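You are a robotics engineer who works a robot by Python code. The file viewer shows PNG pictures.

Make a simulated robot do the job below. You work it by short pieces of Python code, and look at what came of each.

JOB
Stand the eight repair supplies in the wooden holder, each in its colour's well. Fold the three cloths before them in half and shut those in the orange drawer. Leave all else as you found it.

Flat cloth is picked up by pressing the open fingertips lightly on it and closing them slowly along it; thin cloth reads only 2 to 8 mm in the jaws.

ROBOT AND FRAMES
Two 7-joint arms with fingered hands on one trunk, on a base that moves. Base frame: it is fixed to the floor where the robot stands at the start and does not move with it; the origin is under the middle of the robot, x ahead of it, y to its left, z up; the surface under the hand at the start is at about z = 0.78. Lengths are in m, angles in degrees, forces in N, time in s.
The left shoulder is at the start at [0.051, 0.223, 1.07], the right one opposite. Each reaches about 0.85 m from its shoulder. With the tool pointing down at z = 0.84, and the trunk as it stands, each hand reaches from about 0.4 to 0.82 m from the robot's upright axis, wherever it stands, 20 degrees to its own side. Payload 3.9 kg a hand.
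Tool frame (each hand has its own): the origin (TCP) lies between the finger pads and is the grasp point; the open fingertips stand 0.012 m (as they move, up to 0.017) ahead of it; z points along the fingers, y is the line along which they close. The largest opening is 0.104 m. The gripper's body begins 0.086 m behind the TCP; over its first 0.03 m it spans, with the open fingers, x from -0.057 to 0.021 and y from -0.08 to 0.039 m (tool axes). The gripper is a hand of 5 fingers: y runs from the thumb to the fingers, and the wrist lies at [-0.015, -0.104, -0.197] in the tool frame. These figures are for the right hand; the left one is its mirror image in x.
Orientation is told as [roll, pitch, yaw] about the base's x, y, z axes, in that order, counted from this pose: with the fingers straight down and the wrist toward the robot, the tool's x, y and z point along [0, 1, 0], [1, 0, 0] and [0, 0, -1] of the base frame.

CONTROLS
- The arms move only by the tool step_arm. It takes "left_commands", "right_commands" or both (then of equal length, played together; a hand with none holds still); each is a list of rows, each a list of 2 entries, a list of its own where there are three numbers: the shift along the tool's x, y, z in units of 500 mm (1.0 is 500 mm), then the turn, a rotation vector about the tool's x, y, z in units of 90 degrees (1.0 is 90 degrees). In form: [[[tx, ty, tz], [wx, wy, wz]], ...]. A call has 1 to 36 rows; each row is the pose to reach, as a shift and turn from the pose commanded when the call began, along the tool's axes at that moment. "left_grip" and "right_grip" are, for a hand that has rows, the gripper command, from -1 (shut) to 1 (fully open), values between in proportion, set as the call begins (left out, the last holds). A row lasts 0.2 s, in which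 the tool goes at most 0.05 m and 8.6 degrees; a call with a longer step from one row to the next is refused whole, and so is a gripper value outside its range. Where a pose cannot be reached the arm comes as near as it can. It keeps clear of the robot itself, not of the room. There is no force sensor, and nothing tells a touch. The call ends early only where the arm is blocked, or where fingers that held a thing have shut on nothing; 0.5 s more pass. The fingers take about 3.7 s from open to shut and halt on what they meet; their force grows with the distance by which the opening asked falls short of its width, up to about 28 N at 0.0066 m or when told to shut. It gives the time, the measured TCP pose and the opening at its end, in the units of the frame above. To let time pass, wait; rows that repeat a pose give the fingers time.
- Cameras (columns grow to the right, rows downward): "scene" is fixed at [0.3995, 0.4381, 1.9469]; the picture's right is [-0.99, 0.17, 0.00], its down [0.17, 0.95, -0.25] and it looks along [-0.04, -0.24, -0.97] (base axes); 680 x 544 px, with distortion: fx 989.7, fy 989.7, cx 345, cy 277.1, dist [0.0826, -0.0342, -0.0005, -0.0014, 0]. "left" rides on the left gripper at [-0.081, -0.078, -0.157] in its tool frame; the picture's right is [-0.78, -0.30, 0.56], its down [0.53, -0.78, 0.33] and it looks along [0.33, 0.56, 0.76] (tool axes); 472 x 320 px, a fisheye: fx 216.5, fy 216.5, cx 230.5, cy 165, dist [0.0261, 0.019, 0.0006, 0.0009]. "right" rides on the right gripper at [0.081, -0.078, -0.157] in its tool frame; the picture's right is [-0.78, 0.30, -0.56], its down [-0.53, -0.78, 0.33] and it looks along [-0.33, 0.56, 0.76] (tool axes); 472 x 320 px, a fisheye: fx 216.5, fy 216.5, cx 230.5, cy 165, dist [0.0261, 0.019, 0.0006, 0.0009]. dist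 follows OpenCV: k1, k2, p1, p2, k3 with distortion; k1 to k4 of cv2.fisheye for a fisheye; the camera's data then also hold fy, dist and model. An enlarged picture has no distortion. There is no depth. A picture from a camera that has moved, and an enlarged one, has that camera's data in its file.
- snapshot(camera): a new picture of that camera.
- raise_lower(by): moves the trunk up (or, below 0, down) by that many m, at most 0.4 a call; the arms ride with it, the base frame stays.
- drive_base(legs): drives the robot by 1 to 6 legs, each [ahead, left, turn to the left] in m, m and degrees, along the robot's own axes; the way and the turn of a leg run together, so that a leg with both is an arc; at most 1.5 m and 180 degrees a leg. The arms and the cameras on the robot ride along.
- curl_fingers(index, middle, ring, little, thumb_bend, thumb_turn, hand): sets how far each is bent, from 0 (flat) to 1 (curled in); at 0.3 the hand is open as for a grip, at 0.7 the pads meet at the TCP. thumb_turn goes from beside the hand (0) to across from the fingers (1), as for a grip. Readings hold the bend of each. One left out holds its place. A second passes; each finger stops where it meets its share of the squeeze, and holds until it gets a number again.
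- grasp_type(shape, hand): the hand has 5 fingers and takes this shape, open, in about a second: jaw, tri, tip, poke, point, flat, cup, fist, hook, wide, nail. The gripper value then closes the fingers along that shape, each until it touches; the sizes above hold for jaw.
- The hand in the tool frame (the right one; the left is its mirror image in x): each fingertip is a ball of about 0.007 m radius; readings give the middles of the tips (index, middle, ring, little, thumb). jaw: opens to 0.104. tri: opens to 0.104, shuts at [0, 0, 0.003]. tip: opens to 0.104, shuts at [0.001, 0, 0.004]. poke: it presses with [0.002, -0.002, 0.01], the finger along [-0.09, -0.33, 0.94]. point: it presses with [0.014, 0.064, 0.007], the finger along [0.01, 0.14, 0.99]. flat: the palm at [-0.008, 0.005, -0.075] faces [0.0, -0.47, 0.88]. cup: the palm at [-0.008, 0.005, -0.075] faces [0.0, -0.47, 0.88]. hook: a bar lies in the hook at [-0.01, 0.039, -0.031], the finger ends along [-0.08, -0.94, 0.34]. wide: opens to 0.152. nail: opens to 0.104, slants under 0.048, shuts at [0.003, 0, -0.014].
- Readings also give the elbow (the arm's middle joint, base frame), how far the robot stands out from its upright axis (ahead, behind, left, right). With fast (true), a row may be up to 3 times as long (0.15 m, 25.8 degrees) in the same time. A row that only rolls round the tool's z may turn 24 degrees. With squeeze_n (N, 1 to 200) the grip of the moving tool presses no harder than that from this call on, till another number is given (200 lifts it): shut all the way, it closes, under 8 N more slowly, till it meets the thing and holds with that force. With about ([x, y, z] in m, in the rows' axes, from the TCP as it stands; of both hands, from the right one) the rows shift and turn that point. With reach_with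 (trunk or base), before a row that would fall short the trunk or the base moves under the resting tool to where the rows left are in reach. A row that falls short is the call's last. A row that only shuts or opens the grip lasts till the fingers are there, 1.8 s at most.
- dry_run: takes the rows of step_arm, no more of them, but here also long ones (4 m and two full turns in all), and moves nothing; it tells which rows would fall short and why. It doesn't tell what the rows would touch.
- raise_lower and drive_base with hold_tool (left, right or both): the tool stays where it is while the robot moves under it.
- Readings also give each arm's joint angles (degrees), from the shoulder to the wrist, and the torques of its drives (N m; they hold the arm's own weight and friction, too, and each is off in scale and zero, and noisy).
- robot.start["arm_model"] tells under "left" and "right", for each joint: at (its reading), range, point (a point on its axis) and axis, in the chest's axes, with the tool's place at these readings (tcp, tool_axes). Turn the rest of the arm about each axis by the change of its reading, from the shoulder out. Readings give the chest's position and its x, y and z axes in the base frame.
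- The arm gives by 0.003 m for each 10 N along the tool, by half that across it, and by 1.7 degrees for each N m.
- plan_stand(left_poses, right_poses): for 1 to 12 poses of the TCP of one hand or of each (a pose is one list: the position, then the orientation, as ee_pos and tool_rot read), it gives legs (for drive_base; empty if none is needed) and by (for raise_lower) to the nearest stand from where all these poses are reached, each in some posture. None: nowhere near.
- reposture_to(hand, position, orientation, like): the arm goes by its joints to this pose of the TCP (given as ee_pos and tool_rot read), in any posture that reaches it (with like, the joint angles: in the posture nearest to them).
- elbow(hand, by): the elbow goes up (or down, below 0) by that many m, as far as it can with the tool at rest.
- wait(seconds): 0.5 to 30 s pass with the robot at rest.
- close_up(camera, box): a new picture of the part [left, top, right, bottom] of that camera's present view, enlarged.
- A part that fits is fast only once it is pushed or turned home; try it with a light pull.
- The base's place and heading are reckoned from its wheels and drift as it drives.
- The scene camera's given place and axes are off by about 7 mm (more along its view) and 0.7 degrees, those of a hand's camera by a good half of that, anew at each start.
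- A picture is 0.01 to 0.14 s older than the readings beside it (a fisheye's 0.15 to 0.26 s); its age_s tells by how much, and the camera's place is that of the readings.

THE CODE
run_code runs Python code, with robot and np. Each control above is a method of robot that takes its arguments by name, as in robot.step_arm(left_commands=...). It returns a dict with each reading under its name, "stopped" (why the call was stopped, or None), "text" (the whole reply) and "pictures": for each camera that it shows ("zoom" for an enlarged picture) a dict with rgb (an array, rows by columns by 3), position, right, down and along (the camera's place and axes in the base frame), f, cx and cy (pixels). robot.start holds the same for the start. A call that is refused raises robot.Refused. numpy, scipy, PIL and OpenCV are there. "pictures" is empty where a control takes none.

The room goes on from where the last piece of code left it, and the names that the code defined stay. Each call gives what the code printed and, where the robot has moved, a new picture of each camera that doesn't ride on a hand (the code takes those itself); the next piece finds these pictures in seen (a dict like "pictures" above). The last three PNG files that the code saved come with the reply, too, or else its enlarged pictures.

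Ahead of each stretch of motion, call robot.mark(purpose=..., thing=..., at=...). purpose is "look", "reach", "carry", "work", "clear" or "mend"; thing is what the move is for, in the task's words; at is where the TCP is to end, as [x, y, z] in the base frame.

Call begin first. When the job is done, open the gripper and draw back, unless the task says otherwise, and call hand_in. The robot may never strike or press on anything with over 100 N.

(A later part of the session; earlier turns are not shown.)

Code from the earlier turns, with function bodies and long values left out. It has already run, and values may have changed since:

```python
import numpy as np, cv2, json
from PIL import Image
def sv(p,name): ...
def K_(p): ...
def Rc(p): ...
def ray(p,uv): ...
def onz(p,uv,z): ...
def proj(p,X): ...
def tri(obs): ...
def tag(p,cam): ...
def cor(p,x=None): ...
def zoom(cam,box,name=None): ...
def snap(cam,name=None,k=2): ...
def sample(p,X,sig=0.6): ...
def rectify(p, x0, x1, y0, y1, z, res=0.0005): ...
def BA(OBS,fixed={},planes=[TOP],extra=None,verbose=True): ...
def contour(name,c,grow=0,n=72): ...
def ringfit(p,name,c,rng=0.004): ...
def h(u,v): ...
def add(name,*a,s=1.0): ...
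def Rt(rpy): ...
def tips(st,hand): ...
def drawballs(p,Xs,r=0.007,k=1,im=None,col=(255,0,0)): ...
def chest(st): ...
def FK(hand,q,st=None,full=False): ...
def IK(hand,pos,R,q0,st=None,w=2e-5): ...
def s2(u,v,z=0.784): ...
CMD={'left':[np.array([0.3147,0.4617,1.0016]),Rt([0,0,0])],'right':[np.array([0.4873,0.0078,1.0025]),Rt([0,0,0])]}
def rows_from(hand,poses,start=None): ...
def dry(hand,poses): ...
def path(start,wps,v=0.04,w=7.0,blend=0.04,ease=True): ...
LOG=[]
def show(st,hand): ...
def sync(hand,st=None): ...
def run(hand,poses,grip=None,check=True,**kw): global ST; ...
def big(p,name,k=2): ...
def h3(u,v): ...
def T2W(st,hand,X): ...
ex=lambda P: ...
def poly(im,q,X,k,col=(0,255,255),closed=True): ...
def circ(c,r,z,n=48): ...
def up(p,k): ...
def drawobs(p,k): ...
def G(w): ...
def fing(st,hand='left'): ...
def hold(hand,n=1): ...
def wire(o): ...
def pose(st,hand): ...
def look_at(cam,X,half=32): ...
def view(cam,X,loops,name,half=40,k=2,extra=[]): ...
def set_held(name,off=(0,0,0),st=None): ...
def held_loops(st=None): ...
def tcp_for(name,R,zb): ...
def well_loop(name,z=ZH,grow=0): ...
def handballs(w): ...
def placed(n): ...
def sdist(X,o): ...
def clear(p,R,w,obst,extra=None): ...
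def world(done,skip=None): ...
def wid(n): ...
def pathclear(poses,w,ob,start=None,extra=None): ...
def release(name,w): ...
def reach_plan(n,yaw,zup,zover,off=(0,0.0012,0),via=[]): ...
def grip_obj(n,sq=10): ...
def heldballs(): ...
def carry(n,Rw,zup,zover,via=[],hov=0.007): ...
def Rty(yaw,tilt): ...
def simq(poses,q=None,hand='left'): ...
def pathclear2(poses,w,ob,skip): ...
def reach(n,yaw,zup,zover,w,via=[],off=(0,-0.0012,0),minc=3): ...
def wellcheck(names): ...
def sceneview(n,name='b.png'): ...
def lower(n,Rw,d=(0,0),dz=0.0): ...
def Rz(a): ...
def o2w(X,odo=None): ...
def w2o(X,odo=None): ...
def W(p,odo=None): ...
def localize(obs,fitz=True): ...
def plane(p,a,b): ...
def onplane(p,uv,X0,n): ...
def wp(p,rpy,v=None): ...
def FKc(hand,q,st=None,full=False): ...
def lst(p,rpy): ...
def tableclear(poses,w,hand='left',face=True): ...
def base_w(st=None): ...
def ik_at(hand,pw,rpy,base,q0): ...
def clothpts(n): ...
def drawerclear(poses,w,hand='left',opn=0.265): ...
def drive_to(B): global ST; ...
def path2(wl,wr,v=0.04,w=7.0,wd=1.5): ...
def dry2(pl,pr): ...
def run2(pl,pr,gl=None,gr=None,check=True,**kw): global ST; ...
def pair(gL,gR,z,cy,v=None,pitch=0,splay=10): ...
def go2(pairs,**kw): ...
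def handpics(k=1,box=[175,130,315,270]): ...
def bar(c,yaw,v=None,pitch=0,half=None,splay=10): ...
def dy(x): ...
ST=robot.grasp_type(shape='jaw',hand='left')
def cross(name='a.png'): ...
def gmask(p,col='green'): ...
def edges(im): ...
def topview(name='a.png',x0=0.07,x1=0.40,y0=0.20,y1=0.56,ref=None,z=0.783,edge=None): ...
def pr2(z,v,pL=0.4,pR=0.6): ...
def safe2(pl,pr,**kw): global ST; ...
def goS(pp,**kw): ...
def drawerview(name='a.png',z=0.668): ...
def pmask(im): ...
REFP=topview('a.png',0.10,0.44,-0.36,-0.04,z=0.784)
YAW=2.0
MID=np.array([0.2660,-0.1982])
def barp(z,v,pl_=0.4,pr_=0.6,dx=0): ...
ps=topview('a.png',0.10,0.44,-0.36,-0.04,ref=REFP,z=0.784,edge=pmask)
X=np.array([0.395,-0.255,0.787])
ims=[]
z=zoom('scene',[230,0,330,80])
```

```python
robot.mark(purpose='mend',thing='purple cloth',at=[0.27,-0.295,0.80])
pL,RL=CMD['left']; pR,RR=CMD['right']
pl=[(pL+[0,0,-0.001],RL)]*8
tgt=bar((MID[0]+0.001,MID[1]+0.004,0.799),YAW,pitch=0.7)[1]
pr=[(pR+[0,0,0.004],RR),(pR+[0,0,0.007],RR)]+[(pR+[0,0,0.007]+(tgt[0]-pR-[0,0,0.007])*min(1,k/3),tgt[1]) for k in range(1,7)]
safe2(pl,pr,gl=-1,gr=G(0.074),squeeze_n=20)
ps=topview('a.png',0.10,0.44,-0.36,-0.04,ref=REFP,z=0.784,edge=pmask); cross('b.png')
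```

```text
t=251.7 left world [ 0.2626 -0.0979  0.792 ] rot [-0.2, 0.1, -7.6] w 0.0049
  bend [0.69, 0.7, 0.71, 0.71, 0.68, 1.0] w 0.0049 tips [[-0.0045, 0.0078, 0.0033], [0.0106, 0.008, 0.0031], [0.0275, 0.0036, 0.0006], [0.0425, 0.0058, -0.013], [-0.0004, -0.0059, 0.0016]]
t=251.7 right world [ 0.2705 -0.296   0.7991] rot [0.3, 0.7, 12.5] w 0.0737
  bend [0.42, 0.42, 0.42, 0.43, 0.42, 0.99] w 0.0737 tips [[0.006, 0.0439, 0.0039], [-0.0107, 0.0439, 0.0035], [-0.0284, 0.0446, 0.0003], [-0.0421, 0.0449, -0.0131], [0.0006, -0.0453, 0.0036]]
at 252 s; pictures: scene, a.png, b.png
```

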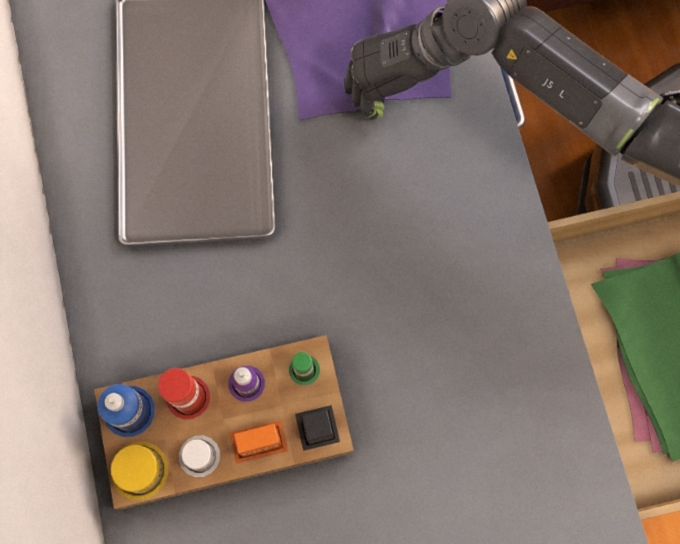

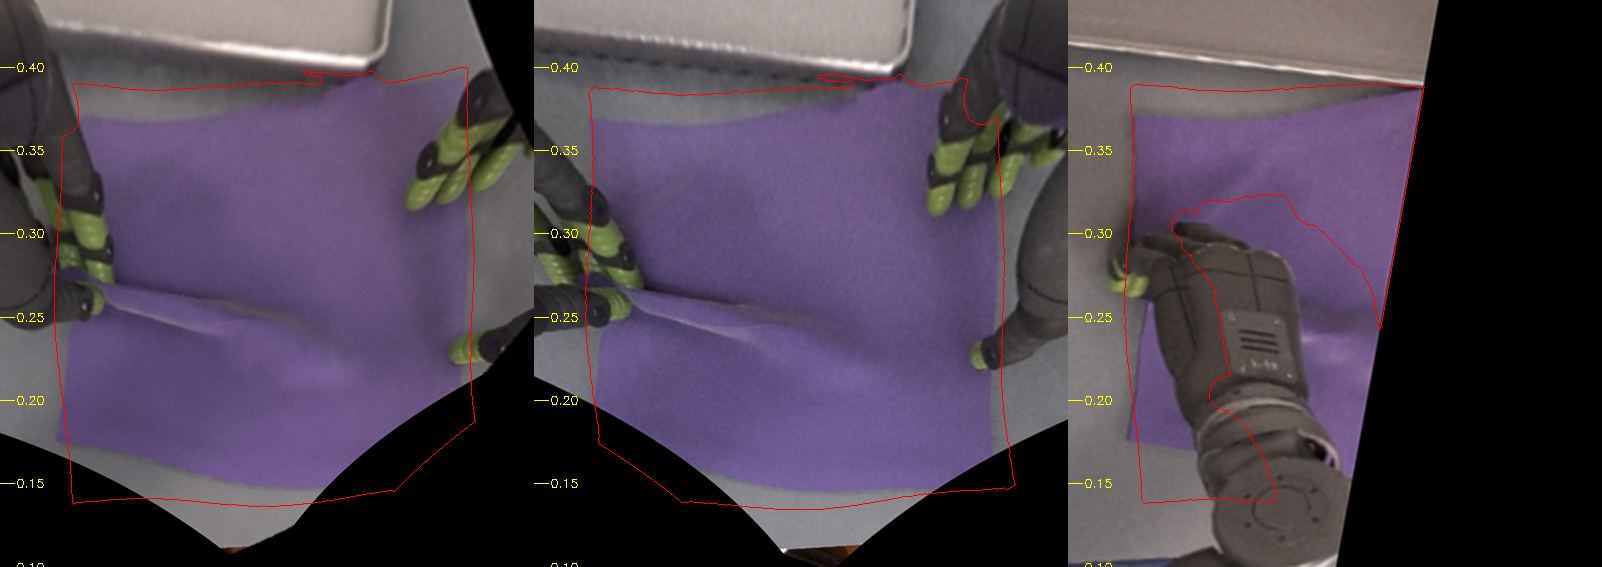

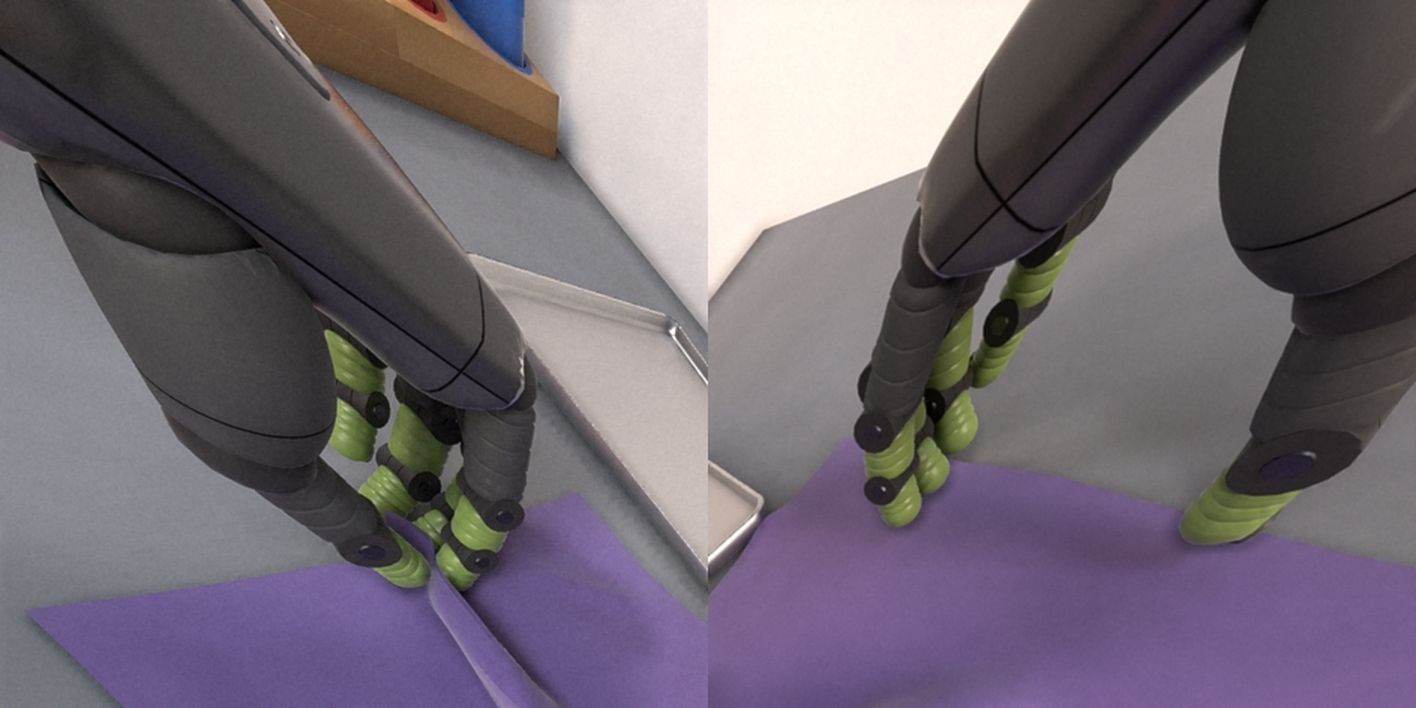

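```python
robot.mark(purpose='mend',thing='purple cloth',at=[0.273,-0.291,0.79])
RRp=bar((0,0,0),YAW,pitch=0.9)[1][1]
pr=[(w2o([0.273,-0.2915,0.7965]),RRp),(w2o([0.273,-0.2912,0.7925]),RRp),(w2o([0.273,-0.2912,0.7893]),RRp)]
safe2(hold('left',3),pr)
print((np.array(ST['right_ee_pos'])-CMD['right'][0])*1000)
safe2(hold('left',2),hold('right',2),gr=G(0.042))
ps=topview('a.png',0.10,0.44,-0.36,-0.04,ref=REFP,z=0.784,edge=pmask); cross('b.png')
```

```text
t=252.9 left world [ 0.2631 -0.0961  0.7918] rot [-0.1, 0.1, -7.5] w 0.0
  bend [0.69, 0.7, 0.71, 0.72, 0.7, 1.0] w 0.0 tips [[-0.0146, 0.0052, 0.004], [0.0112, 0.0064, 0.0038], [0.0283, 0.0012, -0.0004], [0.0433, 0.0032, -0.0129], [-0.0015, -0.004, 0.0009]]
t=252.9 right world [ 0.2736 -0.2905  0.7917] rot [0.2, 0.4, 12.4] w 0.0733
  bend [0.42, 0.42, 0.42, 0.43, 0.42, 0.99] w 0.0733 tips [[0.006, 0.0439, 0.0039], [-0.0108, 0.0437, 0.0036], [-0.0284, 0.0446, 0.0003], [-0.0421, 0.0449, -0.0131], [0.0006, -0.0453, 0.0036]]
[0.5473 0.6717 2.3556]
STOPPED stopped in row 2 (right hand): the held thing left the tool; the commanded pose is now the measured one
t=255.4 left world [ 0.2621 -0.0974  0.793 ] rot [-0.3, 0.1, -7.7] w 0.0
  bend [0.67, 0.7, 0.72, 0.72, 0.71, 1.0] w 0.0 tips [[-0.0043, 0.0064, 0.0053], [0.0119, 0.0084, 0.004], [0.0281, -0.0001, 0.0], [0.0424, 0.0019, -0.0127], [0.0027, -0.0027, 0.0012]]
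t=255.4 right world [ 0.2723 -0.2913  0.792 ] rot [0.2, 0.7, 12.4] w 0.0435
  bend [0.52, 0.54, 0.54, 0.54, 0.53, 1.0] w 0.0435 tips [[0.0064, 0.028, 0.0041], [-0.0101, 0.0276, 0.0043], [-0.0285, 0.0272, 0.0004], [-0.0424, 0.0313, -0.0119], [0.0001, -0.0308, 0.0031]]
at 255 s; pictures: scene, a.png, b.png
```

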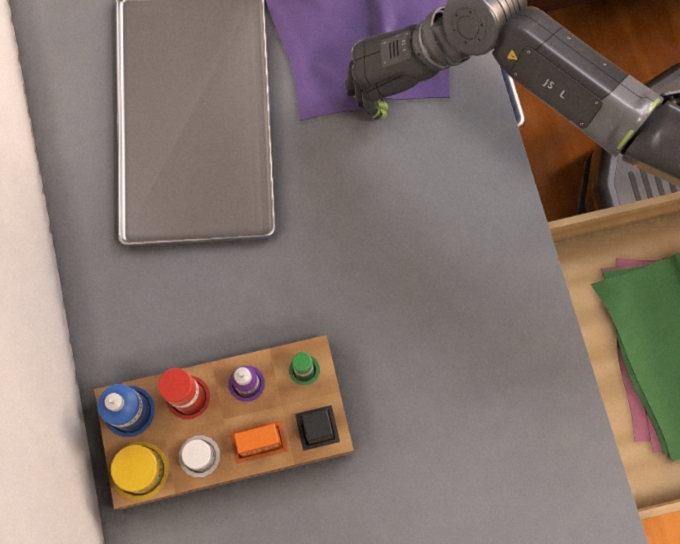

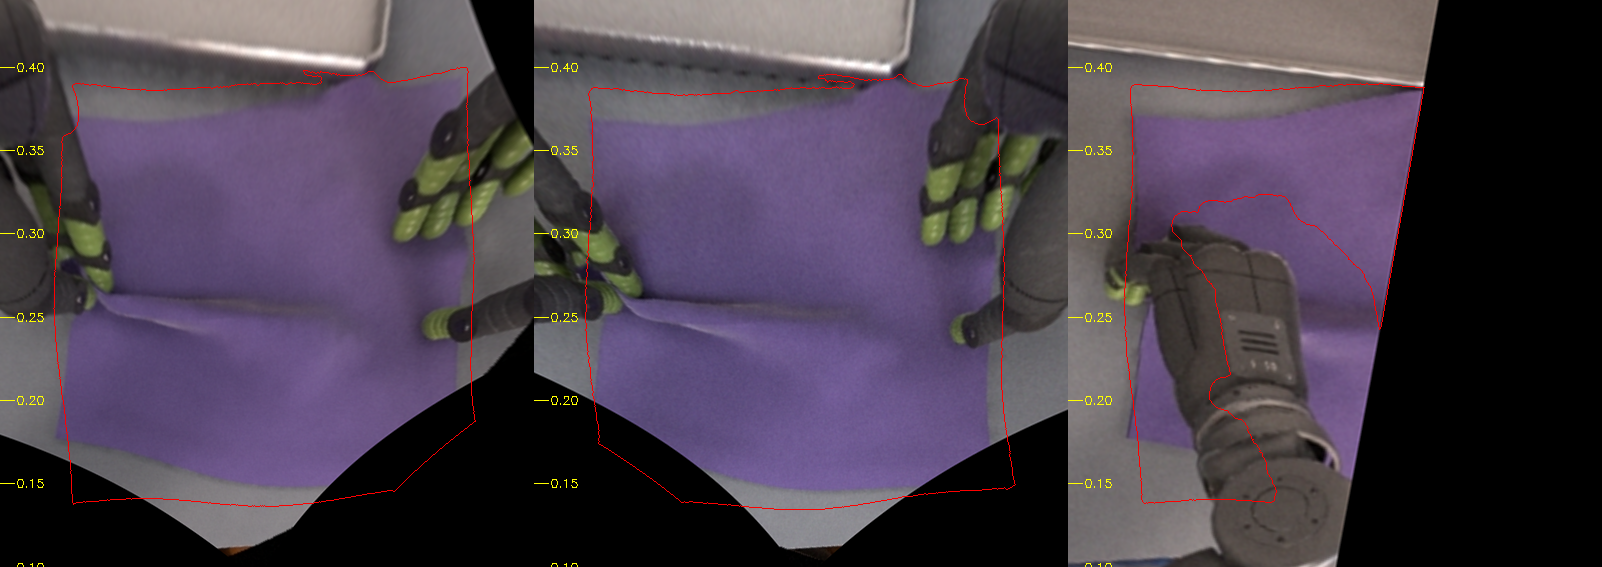

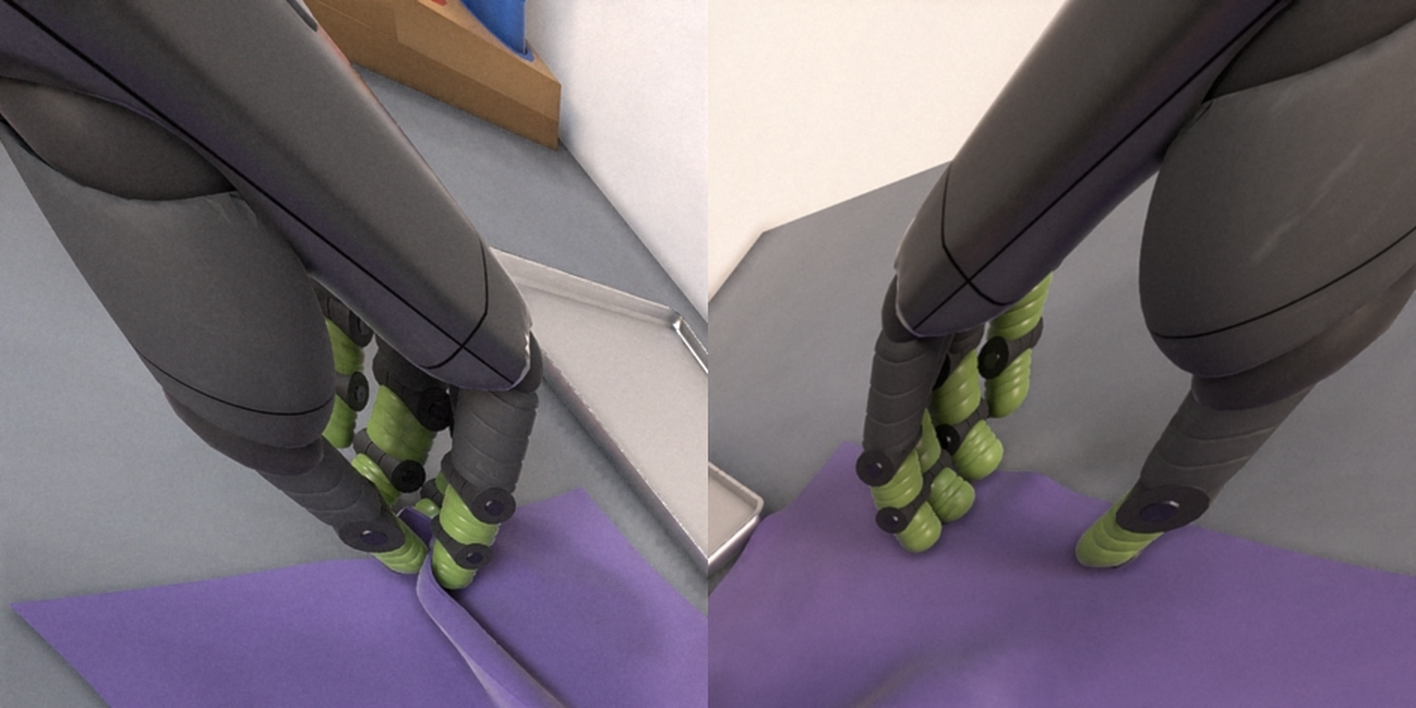

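```python
robot.mark(purpose='work',thing='purple cloth',at=[0.2725,-0.291,0.79])
pr=[(w2o([0.2725,-0.2912,0.7897]),RRp)]*9
safe2(hold('left',9),pr,gr=-1,squeeze_n=20)
ps=topview('a.png',0.10,0.44,-0.36,-0.04,ref=REFP,z=0.784,edge=pmask); cross('b.png')
```

```text
t=257.4 left world [ 0.2624 -0.0972  0.793 ] rot [-0.2, 0.1, -7.6] w 0.0
  bend [0.67, 0.7, 0.72, 0.72, 0.71, 1.0] w 0.0 tips [[-0.0043, 0.0064, 0.0053], [0.0119, 0.0084, 0.004], [0.0281, -0.0001, 0.0], [0.0424, 0.0019, -0.0127], [0.0027, -0.0027, 0.0012]]
t=257.4 right world [ 0.2751 -0.2903  0.792 ] rot [0.3, 0.3, 12.5] w 0.0076
  bend [0.65, 0.57, 0.72, 0.72, 0.7, 1.0] w 0.0076 tips [[0.0052, 0.0133, 0.0047], [-0.0102, 0.0241, 0.0047], [-0.0285, 0.0, -0.0005], [-0.0421, 0.0019, -0.0117], [0.0004, -0.0037, 0.0026]]
at 258 s; pictures: scene, a.png, b.png
```

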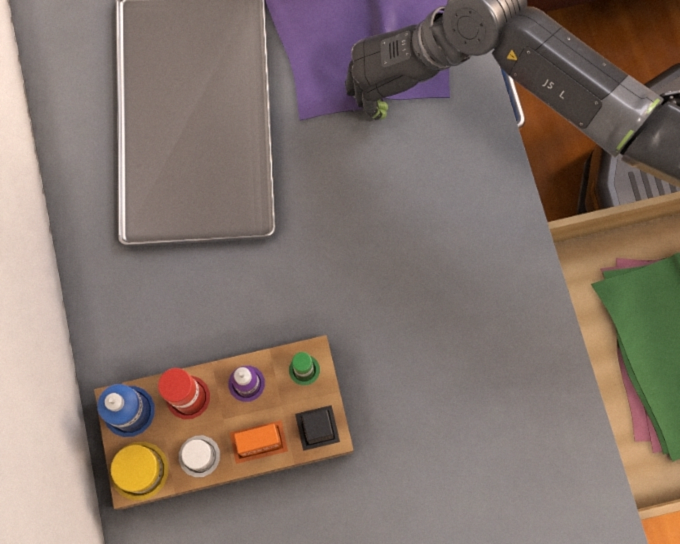

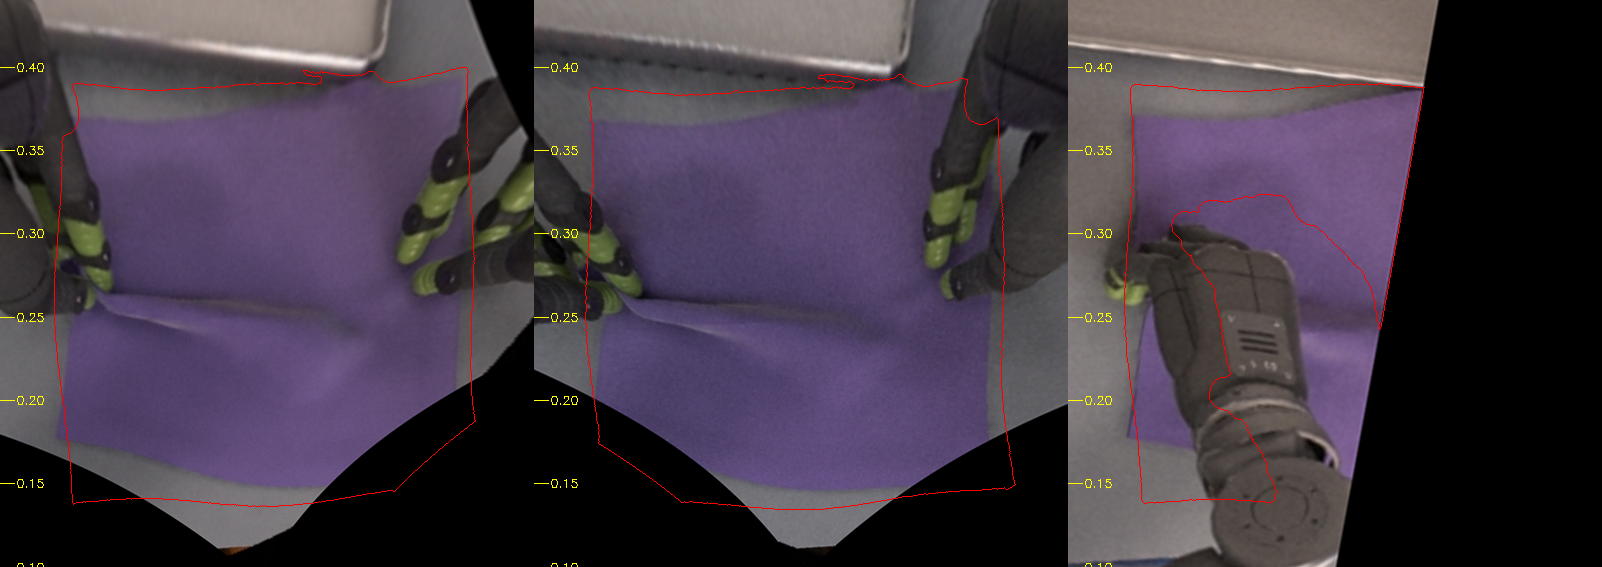

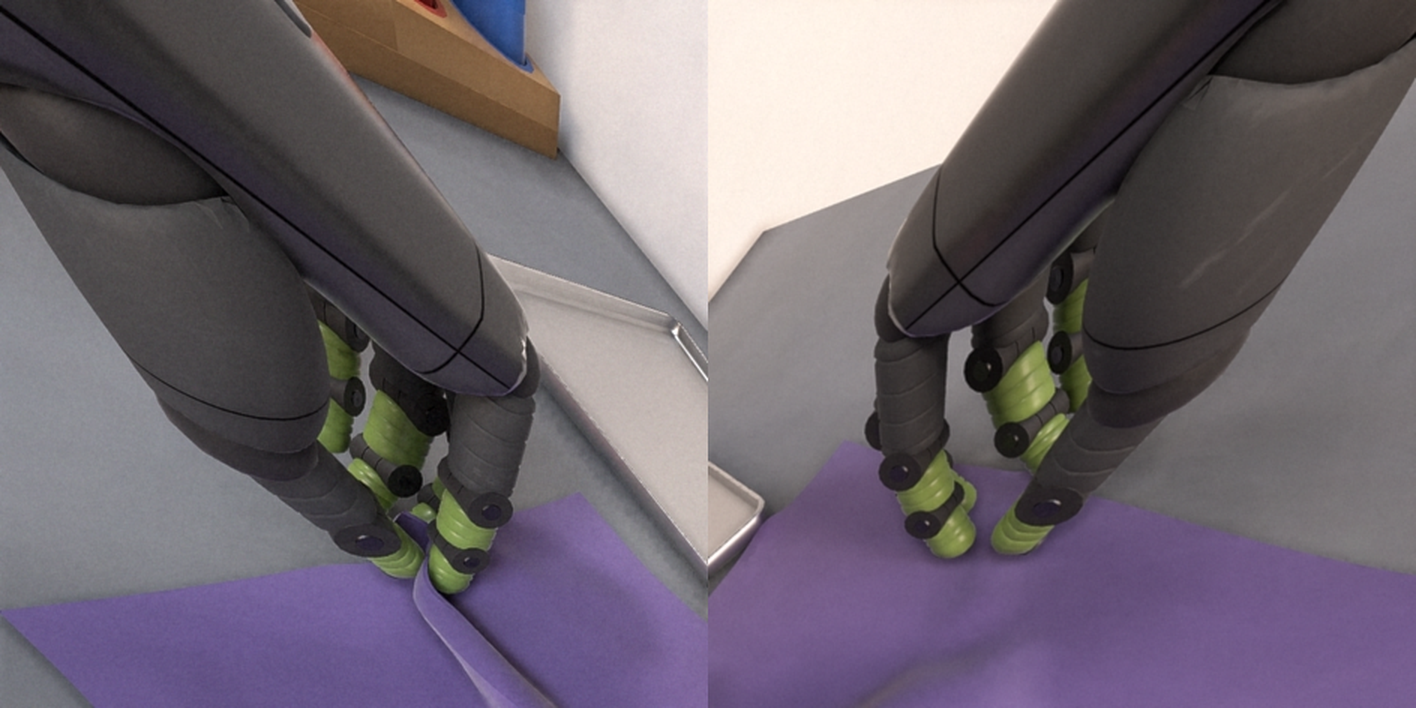

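```python
for s in LOG:
    if s['time']>150:
        for hd in ('left','right'):
            if 0.785<s[hd+'_ee_pos'][2]<0.7965:
                R=Rt(s[hd+'_tool_rot']); T=np.array(s[hd+'_fingertips'])@R.T+s[hd+'_ee_pos']
                print(s['time'],hd[0],'w',s[hd+'_gripper_width'],'pitch',s[hd+'_tool_rot'][:2],'idx,mid,ring,thumb z',((T[[0,1,2,4],2]-0.78)*1000).round(1),'y',(np.array(s[hd+'_fingertips'])[[0,1,4],1]*1000).round(0))
```

```text
158.7 l w 0.0485 pitch [0.0, -0.1] idx,mid,ring,thumb z [11.4 11.2 71.1 12.4] y [ 32.  32. -32.]
158.7 r w 0.0477 pitch [0.0, 0.1] idx,mid,ring,thumb z [10.9 11.9 70.  12.5] y [ 30.  31. -32.]
159.9 l w 0.0486 pitch [0.0, -0.1] idx,mid,ring,thumb z [ 9.7 10.  69.4 10.7] y [ 32.  32. -32.]
159.9 r w 0.0483 pitch [0.0, 0.0] idx,mid,ring,thumb z [ 8.8  9.8 67.8 10.2] y [ 30.  31. -32.]
164.4 l w 0.0 pitch [0.0, -0.1] idx,mid,ring,thumb z [12.5 11.3 78.7 13. ] y [-6. 11. -1.]
164.4 r w 0.0034 pitch [0.0, 0.1] idx,mid,ring,thumb z [10.  10.1 76.7 14.7] y [-4. 10.  2.]
170.9 r w 0.0503 pitch [0.2, 1.0] idx,mid,ring,thumb z [ 8.9  9.6 12.4 10.6] y [ 32.  32. -34.]
173.2 r w 0.0127 pitch [0.2, 1.3] idx,mid,ring,thumb z [ 9.   8.5 12.1 10.3] y [10. 14. -9.]
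174.7 r w 0.0055 pitch [0.2, 1.4] idx,mid,ring,thumb z [ 8.4  9.2 13.6 12.4] y [10. 11. -5.]
201.4 l w 0.0479 pitch [-0.2, 0.6] idx,mid,ring,thumb z [ 9.5 10.5 12.2 11.2] y [ 31.  30. -32.]
201.4 r w 0.0473 pitch [0.0, 0.8] idx,mid,ring,thumb z [ 8.9  9.3 12.9 10.9] y [ 30.  32. -32.]
204.7 l w 0.012 pitch [-0.2, 0.4] idx,mid,ring,thumb z [10.  12.  12.7 14.8] y [19. 23.  5.]
204.7 r w 0.0 pitch [-0.1, 0.8] idx,mid,ring,thumb z [ 9.4  9.3 13.5 10.8] y [ 9. 20. -2.]
211.0 l w 0.0724 pitch [0.3, 0.3] idx,mid,ring,thumb z [10.4 10.  14.2 11.3] y [ 45.  44. -45.]
211.0 r w 0.0756 pitch [0.0, 0.4] idx,mid,ring,thumb z [ 8.8  9.7 11.6  9.9] y [ 44.  44. -45.]
213.4 l w 0.0431 pitch [0.2, 0.5] idx,mid,ring,thumb z [ 9.3 10.  14.1 11.2] y [ 29.  28. -30.]
213.4 r w 0.0255 pitch [0.0, 0.4] idx,mid,ring,thumb z [10.7  8.7 13.2 11.2] y [ 20.  20. -17.]
216.3 l w 0.0 pitch [0.2, 0.5] idx,mid,ring,thumb z [10.3 11.1 14.5 11. ] y [  4.   6. -12.]
216.3 r w 0.0 pitch [0.1, 0.4] idx,mid,ring,thumb z [ 9.2  8.5 13.3 10.5] y [  1.   5. -16.]
247.5 l w 0.075 pitch [-0.1, -0.1] idx,mid,ring,thumb z [ 9.7  9.9 13.5 10.3] y [ 44.  44. -46.]
247.5 r w 0.0756 pitch [0.2, 0.5] idx,mid,ring,thumb z [ 9.3  8.8 12.3 11.5] y [ 44.  44. -45.]
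249.1 l w 0.0308 pitch [-0.1, 0.1] idx,mid,ring,thumb z [11.5  9.4 12.1 14.4] y [13. 24. -8.]
249.1 r w 0.038 pitch [0.2, 0.6] idx,mid,ring,thumb z [ 9.4 10.2 12.8 10.4] y [ 26.  27. -27.]
251.7 l w 0.0049 pitch [-0.2, 0.1] idx,mid,ring,thumb z [10.2 10.3 12.8 11.9] y [ 8.  8. -6.]
252.9 l w 0.0 pitch [-0.1, 0.1] idx,mid,ring,thumb z [ 9.3  9.5 13.6 12.4] y [ 5.  6. -4.]
252.9 r w 0.0733 pitch [0.2, 0.4] idx,mid,ring,thumb z [ 9.   9.3 12.5  9.9] y [ 44.  44. -45.]
255.4 l w 0.0 pitch [-0.3, 0.1] idx,mid,ring,thumb z [ 9.2 10.4 14.4 13.3] y [ 6.  8. -3.]
255.4 r w 0.0435 pitch [0.2, 0.7] idx,mid,ring,thumb z [ 9.1  8.8 12.7 10.8] y [ 28.  28. -31.]
257.4 l w 0.0 pitch [-0.2, 0.1] idx,mid,ring,thumb z [ 9.2 10.4 14.4 13.3] y [ 6.  8. -3.]
257.4 r w 0.0076 pitch [0.3, 0.3] idx,mid,ring,thumb z [ 8.8  8.6 13.9 10.9] y [13. 24. -4.]
at 258 s; pictures: none, as the robot has not moved
```

```python
robot.mark(purpose='mend',thing='purple cloth',at=[0.272,-0.291,0.80])
sync('left');sync('right')
pL,RL=CMD['left']; pR,RR=CMD['right']
RL0=bar((0,0,0),YAW)[0][1]; RRp=bar((0,0,0),YAW,pitch=-0.2)[1][1]
pl=[(pL+[0,0,min(0.018,0.0045*k)],RL0) for k in range(1,12)]
pr=[(pR+[0,0,0.005],RR),(pR+[0,0,0.01],RRp)]+[(w2o([0.272,-0.290,0.803]),RRp)]*9
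safe2(pl,pr,gr=G(0.074))
ps=topview('a.png',0.10,0.44,-0.36,-0.04,ref=REFP,z=0.784,edge=pmask); cross('b.png')
```

```text
t=259.9 left world [ 0.2627 -0.0981  0.8102] rot [-0.2, 0.1, -7.6] w 0.0
  bend [0.67, 0.7, 0.72, 0.72, 0.71, 1.0] w 0.0 tips [[-0.0043, 0.0064, 0.0053], [0.0119, 0.0084, 0.004], [0.0281, -0.0001, 0.0], [0.0424, 0.0019, -0.0127], [0.0027, -0.0027, 0.0012]]
t=259.9 right world [ 0.2702 -0.2904  0.7998] rot [0.1, 0.3, 12.5] w 0.0732
  bend [0.41, 0.42, 0.41, 0.42, 0.42, 0.99] w 0.0732 tips [[0.0059, 0.044, 0.0043], [-0.0118, 0.0434, 0.0044], [-0.0289, 0.045, 0.001], [-0.0418, 0.046, -0.0141], [0.0001, -0.0444, 0.0027]]
at 260 s; pictures: scene, a.png, b.png
```

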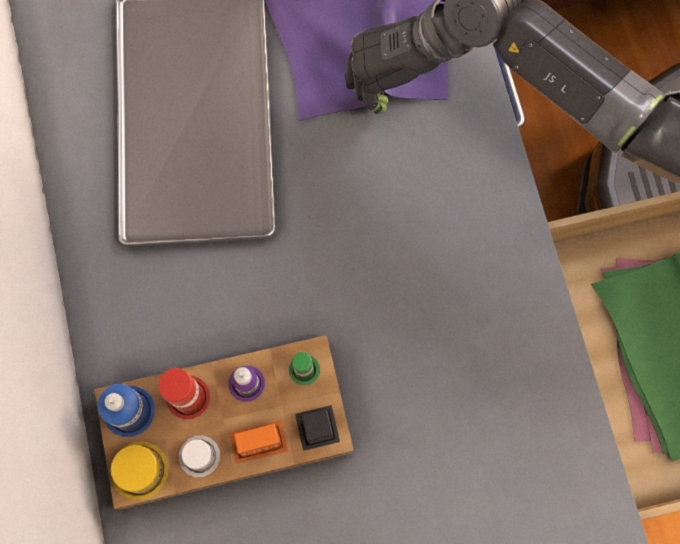

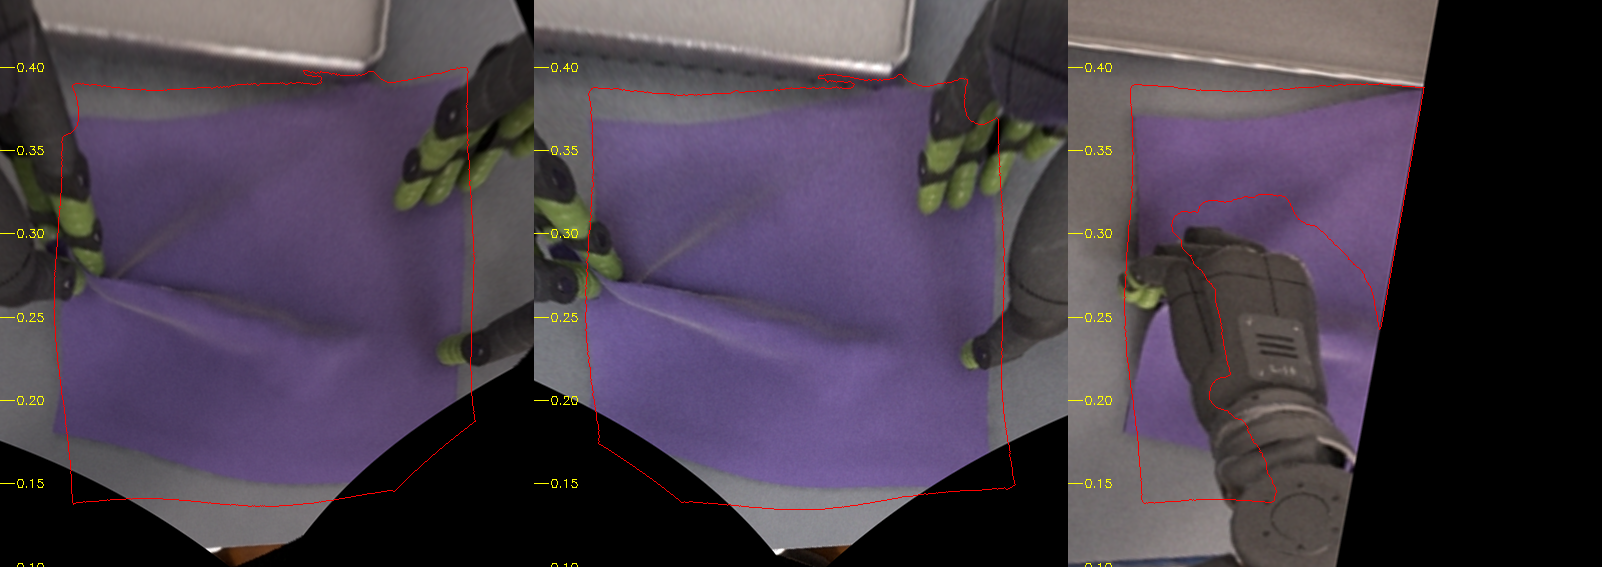

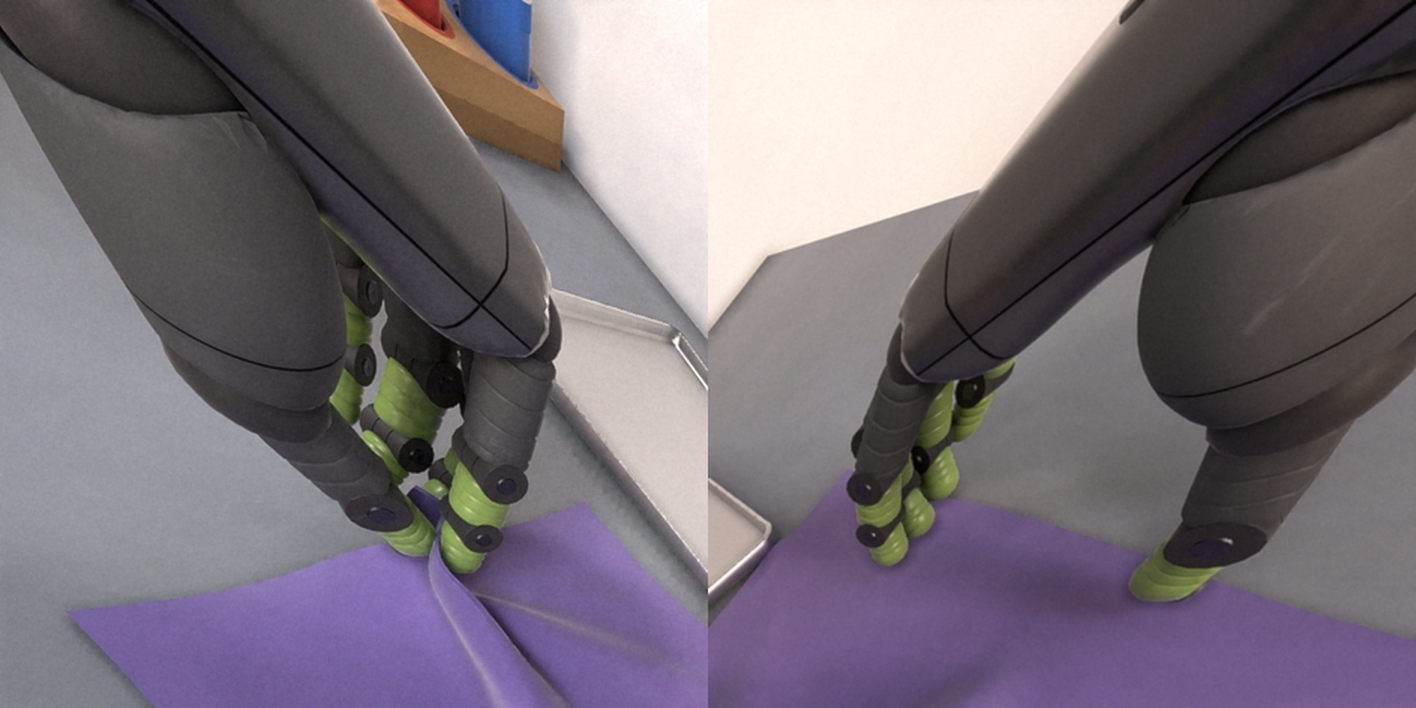

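```python
sync('right')
def tipz(hd):
    R=Rt(ST[hd+'_tool_rot']); T=np.array(ST[hd+'_fingertips'])@R.T+ST[hd+'_ee_pos']; print(hd,'tips z',((T[[0,1,2,4],2]-0.78)*1000).round(1))
RRp=bar((0,0,0),YAW,pitch=-0.6)[1][1]
pr=[(w2o([0.272,-0.290,0.7955]),RRp),(w2o([0.272,-0.290,0.7922]),RRp),(w2o([0.272,-0.290,0.7902]),RRp)]
safe2(hold('left',3),pr); tipz('right'); print((np.array(ST['right_ee_pos'])-CMD['right'][0])*1000)
cross('b.png')
```

```text
t=260.7 left world [ 0.2625 -0.098   0.8105] rot [-0.2, 0.1, -7.6] w 0.0
  bend [0.67, 0.7, 0.72, 0.72, 0.71, 1.0] w 0.0 tips [[-0.0043, 0.0064, 0.0053], [0.0119, 0.0084, 0.004], [0.0281, -0.0001, 0.0], [0.0424, 0.0019, -0.0127], [0.0027, -0.0027, 0.0012]]
t=260.7 right world [ 0.2725 -0.29    0.7914] rot [-0.2, -0.6, 12.5] w 0.073
  bend [0.41, 0.42, 0.41, 0.42, 0.42, 0.99] w 0.073 tips [[0.0059, 0.044, 0.0043], [-0.0118, 0.0434, 0.0044], [-0.0289, 0.045, 0.001], [-0.0418, 0.046, -0.0141], [0.0001, -0.0444, 0.0027]]
right tips z [ 9.   9.  12.5  9.7]
[ 0.4561 -0.0209  1.1556]
at 261 s; pictures: scene, b.png
```

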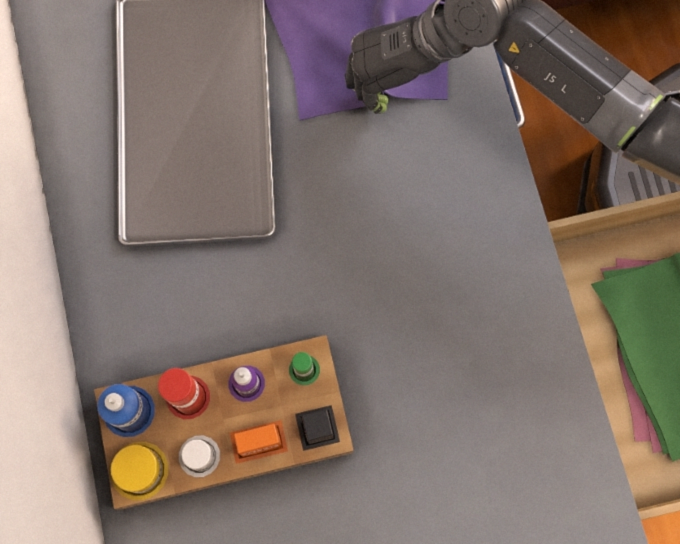

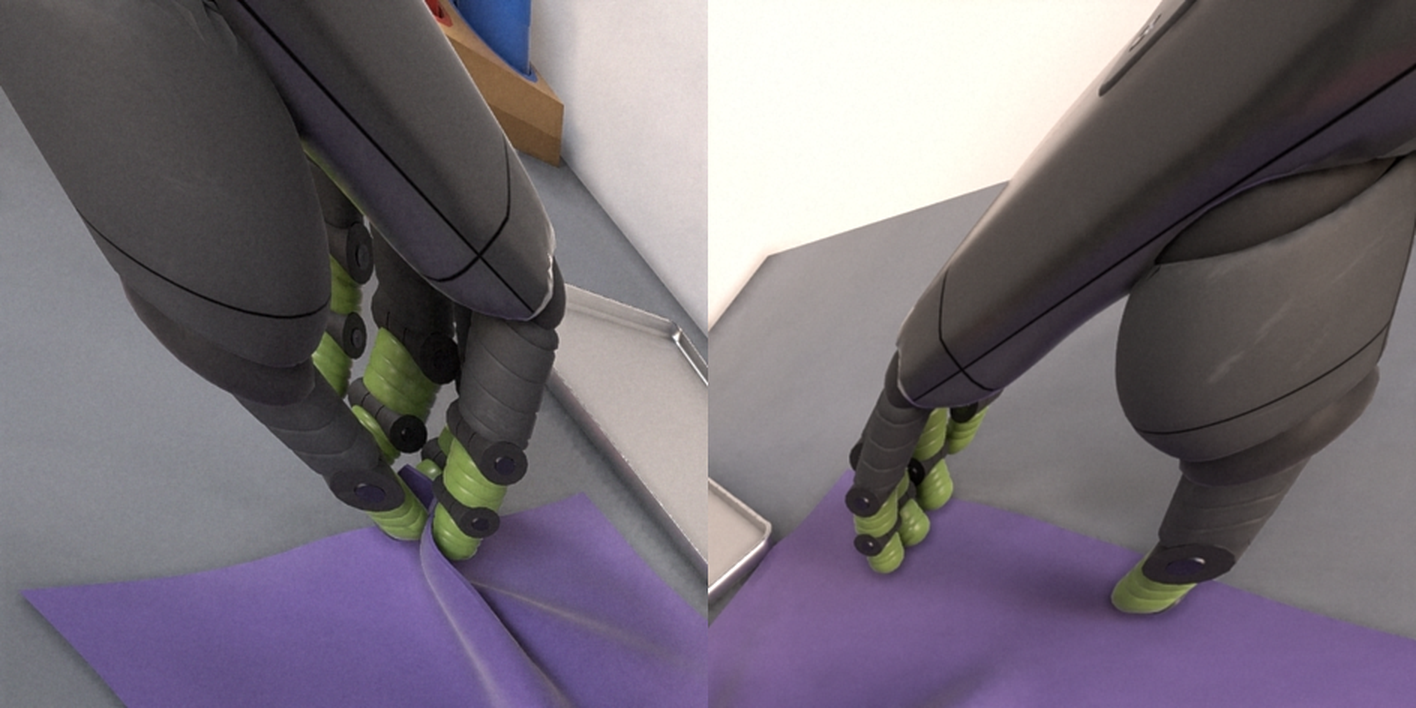

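```python
robot.mark(purpose='work',thing='purple cloth',at=[0.272,-0.29,0.79])
pr=[(w2o([0.272,-0.290,0.7900]),bar((0,0,0),YAW,pitch=q)[1][1]) for q in (-0.7,-0.8,-0.9,-1.0,-1.1,-1.1)]
safe2(hold('left',6),pr,gr=G(0.040)); tipz('right')
ps=topview('a.png',0.10,0.44,-0.36,-0.04,ref=REFP,z=0.784,edge=pmask); cross('b.png')
```

```text
t=262.4 left world [ 0.2629 -0.0977  0.8097] rot [-0.2, 0.2, -7.6] w 0.0
  bend [0.67, 0.7, 0.72, 0.72, 0.71, 1.0] w 0.0 tips [[-0.0043, 0.0064, 0.0053], [0.0119, 0.0084, 0.004], [0.0281, -0.0001, 0.0], [0.0424, 0.0019, -0.0127], [0.0027, -0.0027, 0.0012]]
t=262.4 right world [ 0.2721 -0.2902  0.7898] rot [-0.3, -0.8, 12.6] w 0.0314
  bend [0.66, 0.61, 0.59, 0.59, 0.61, 1.0] w 0.0314 tips [[0.0062, 0.015, 0.0025], [-0.0106, 0.0194, 0.0023], [-0.0265, 0.0214, 0.0007], [-0.0429, 0.0234, -0.0118], [0.0022, -0.0109, -0.0009]]
right tips z [ 9.   9.3 11.  12. ]
at 263 s; pictures: scene, a.png, b.png
```

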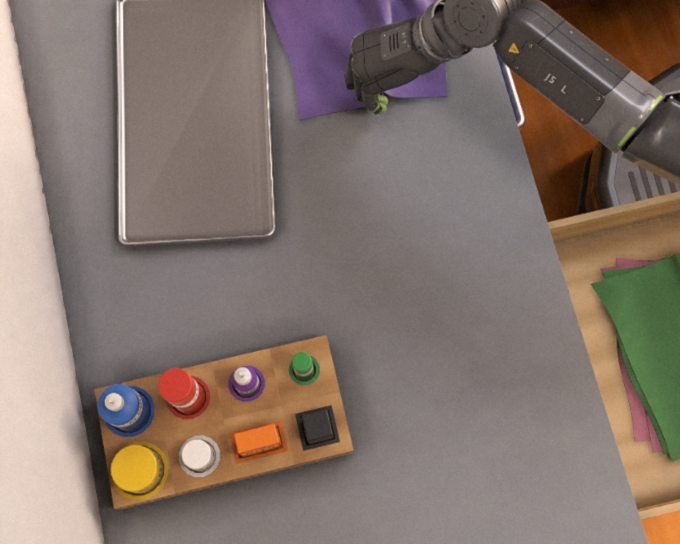

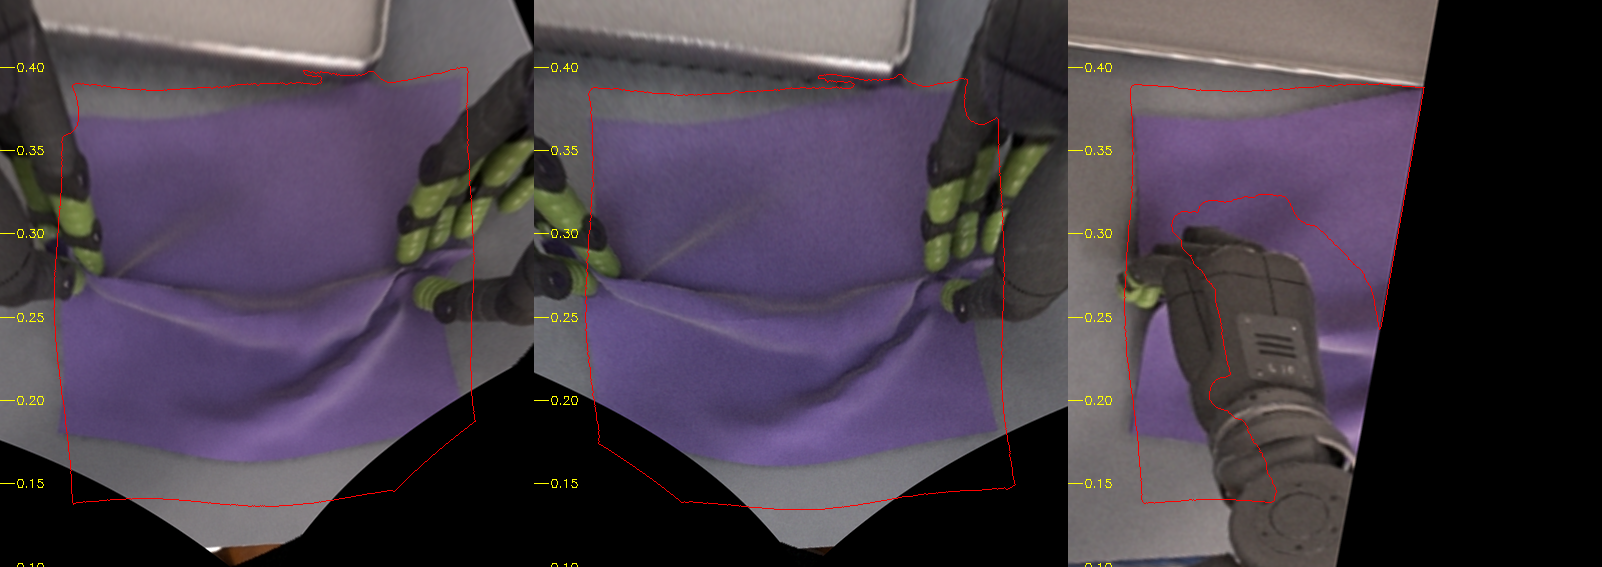

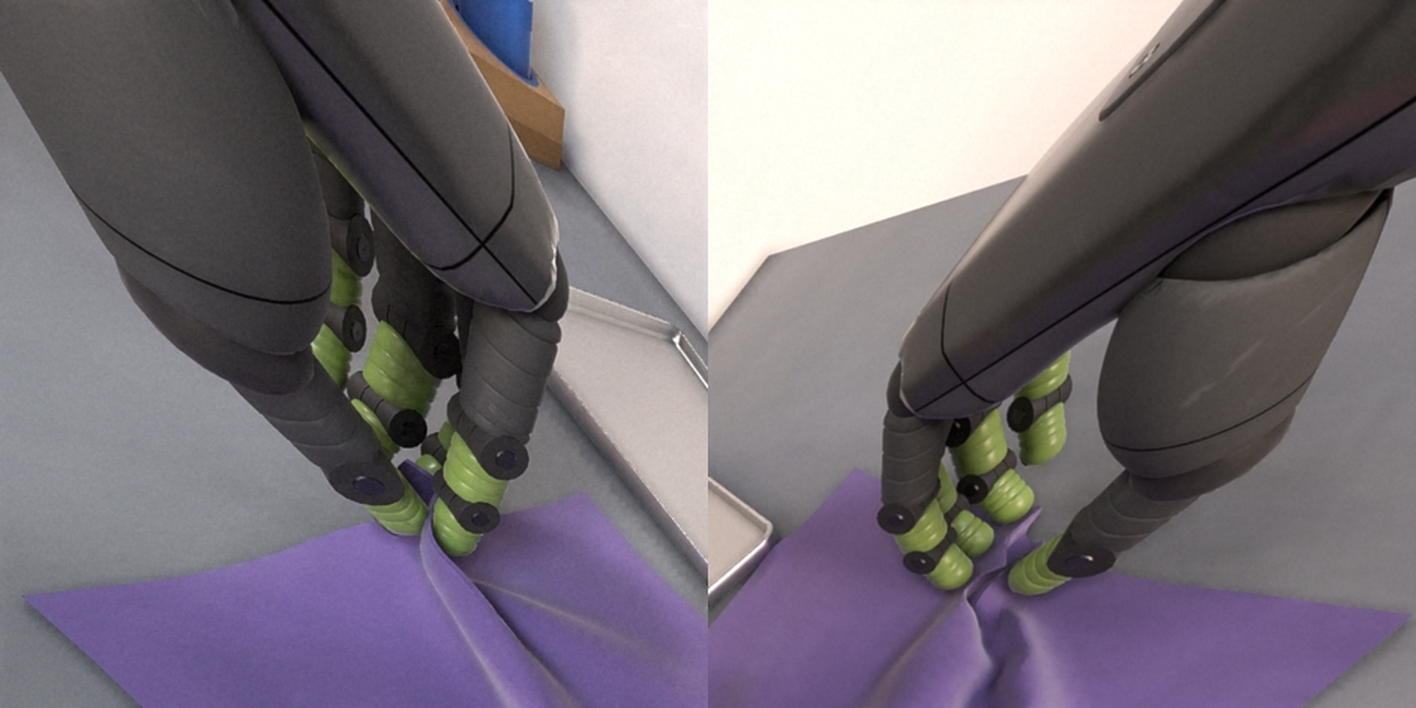

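```python
pr=[(w2o([0.272,-0.290,0.7892]),bar((0,0,0),YAW,pitch=q)[1][1]) for q in (0.0,0.4,0.4,0.4,0.4,0.4,0.4,0.4,0.4)]
safe2(hold('left',9),pr,gr=-1,squeeze_n=20); tipz('right')
ps=topview('a.png',0.10,0.44,-0.36,-0.04,ref=REFP,z=0.784,edge=pmask); cross('b.png')
```

```text
t=265.4 left world [ 0.2628 -0.0976  0.8101] rot [-0.2, 0.1, -7.6] w 0.0
  bend [0.67, 0.7, 0.72, 0.72, 0.71, 1.0] w 0.0 tips [[-0.0043, 0.0064, 0.0053], [0.0119, 0.0084, 0.004], [0.0281, -0.0001, 0.0], [0.0424, 0.0019, -0.0127], [0.0027, -0.0027, 0.0012]]
t=265.4 right world [ 0.2733 -0.2896  0.7921] rot [-0.2, 0.1, 12.7] w 0.0013
  bend [0.68, 0.7, 0.71, 0.72, 0.68, 1.0] w 0.0013 tips [[0.0058, 0.0079, 0.0051], [-0.011, 0.0058, 0.0044], [-0.0283, 0.0006, 0.0005], [-0.0414, 0.0018, -0.0117], [-0.0005, -0.0044, 0.0011]]
right tips z [ 8.5  9.2 13.2 12.5]
at 266 s; pictures: scene, a.png, b.png
```

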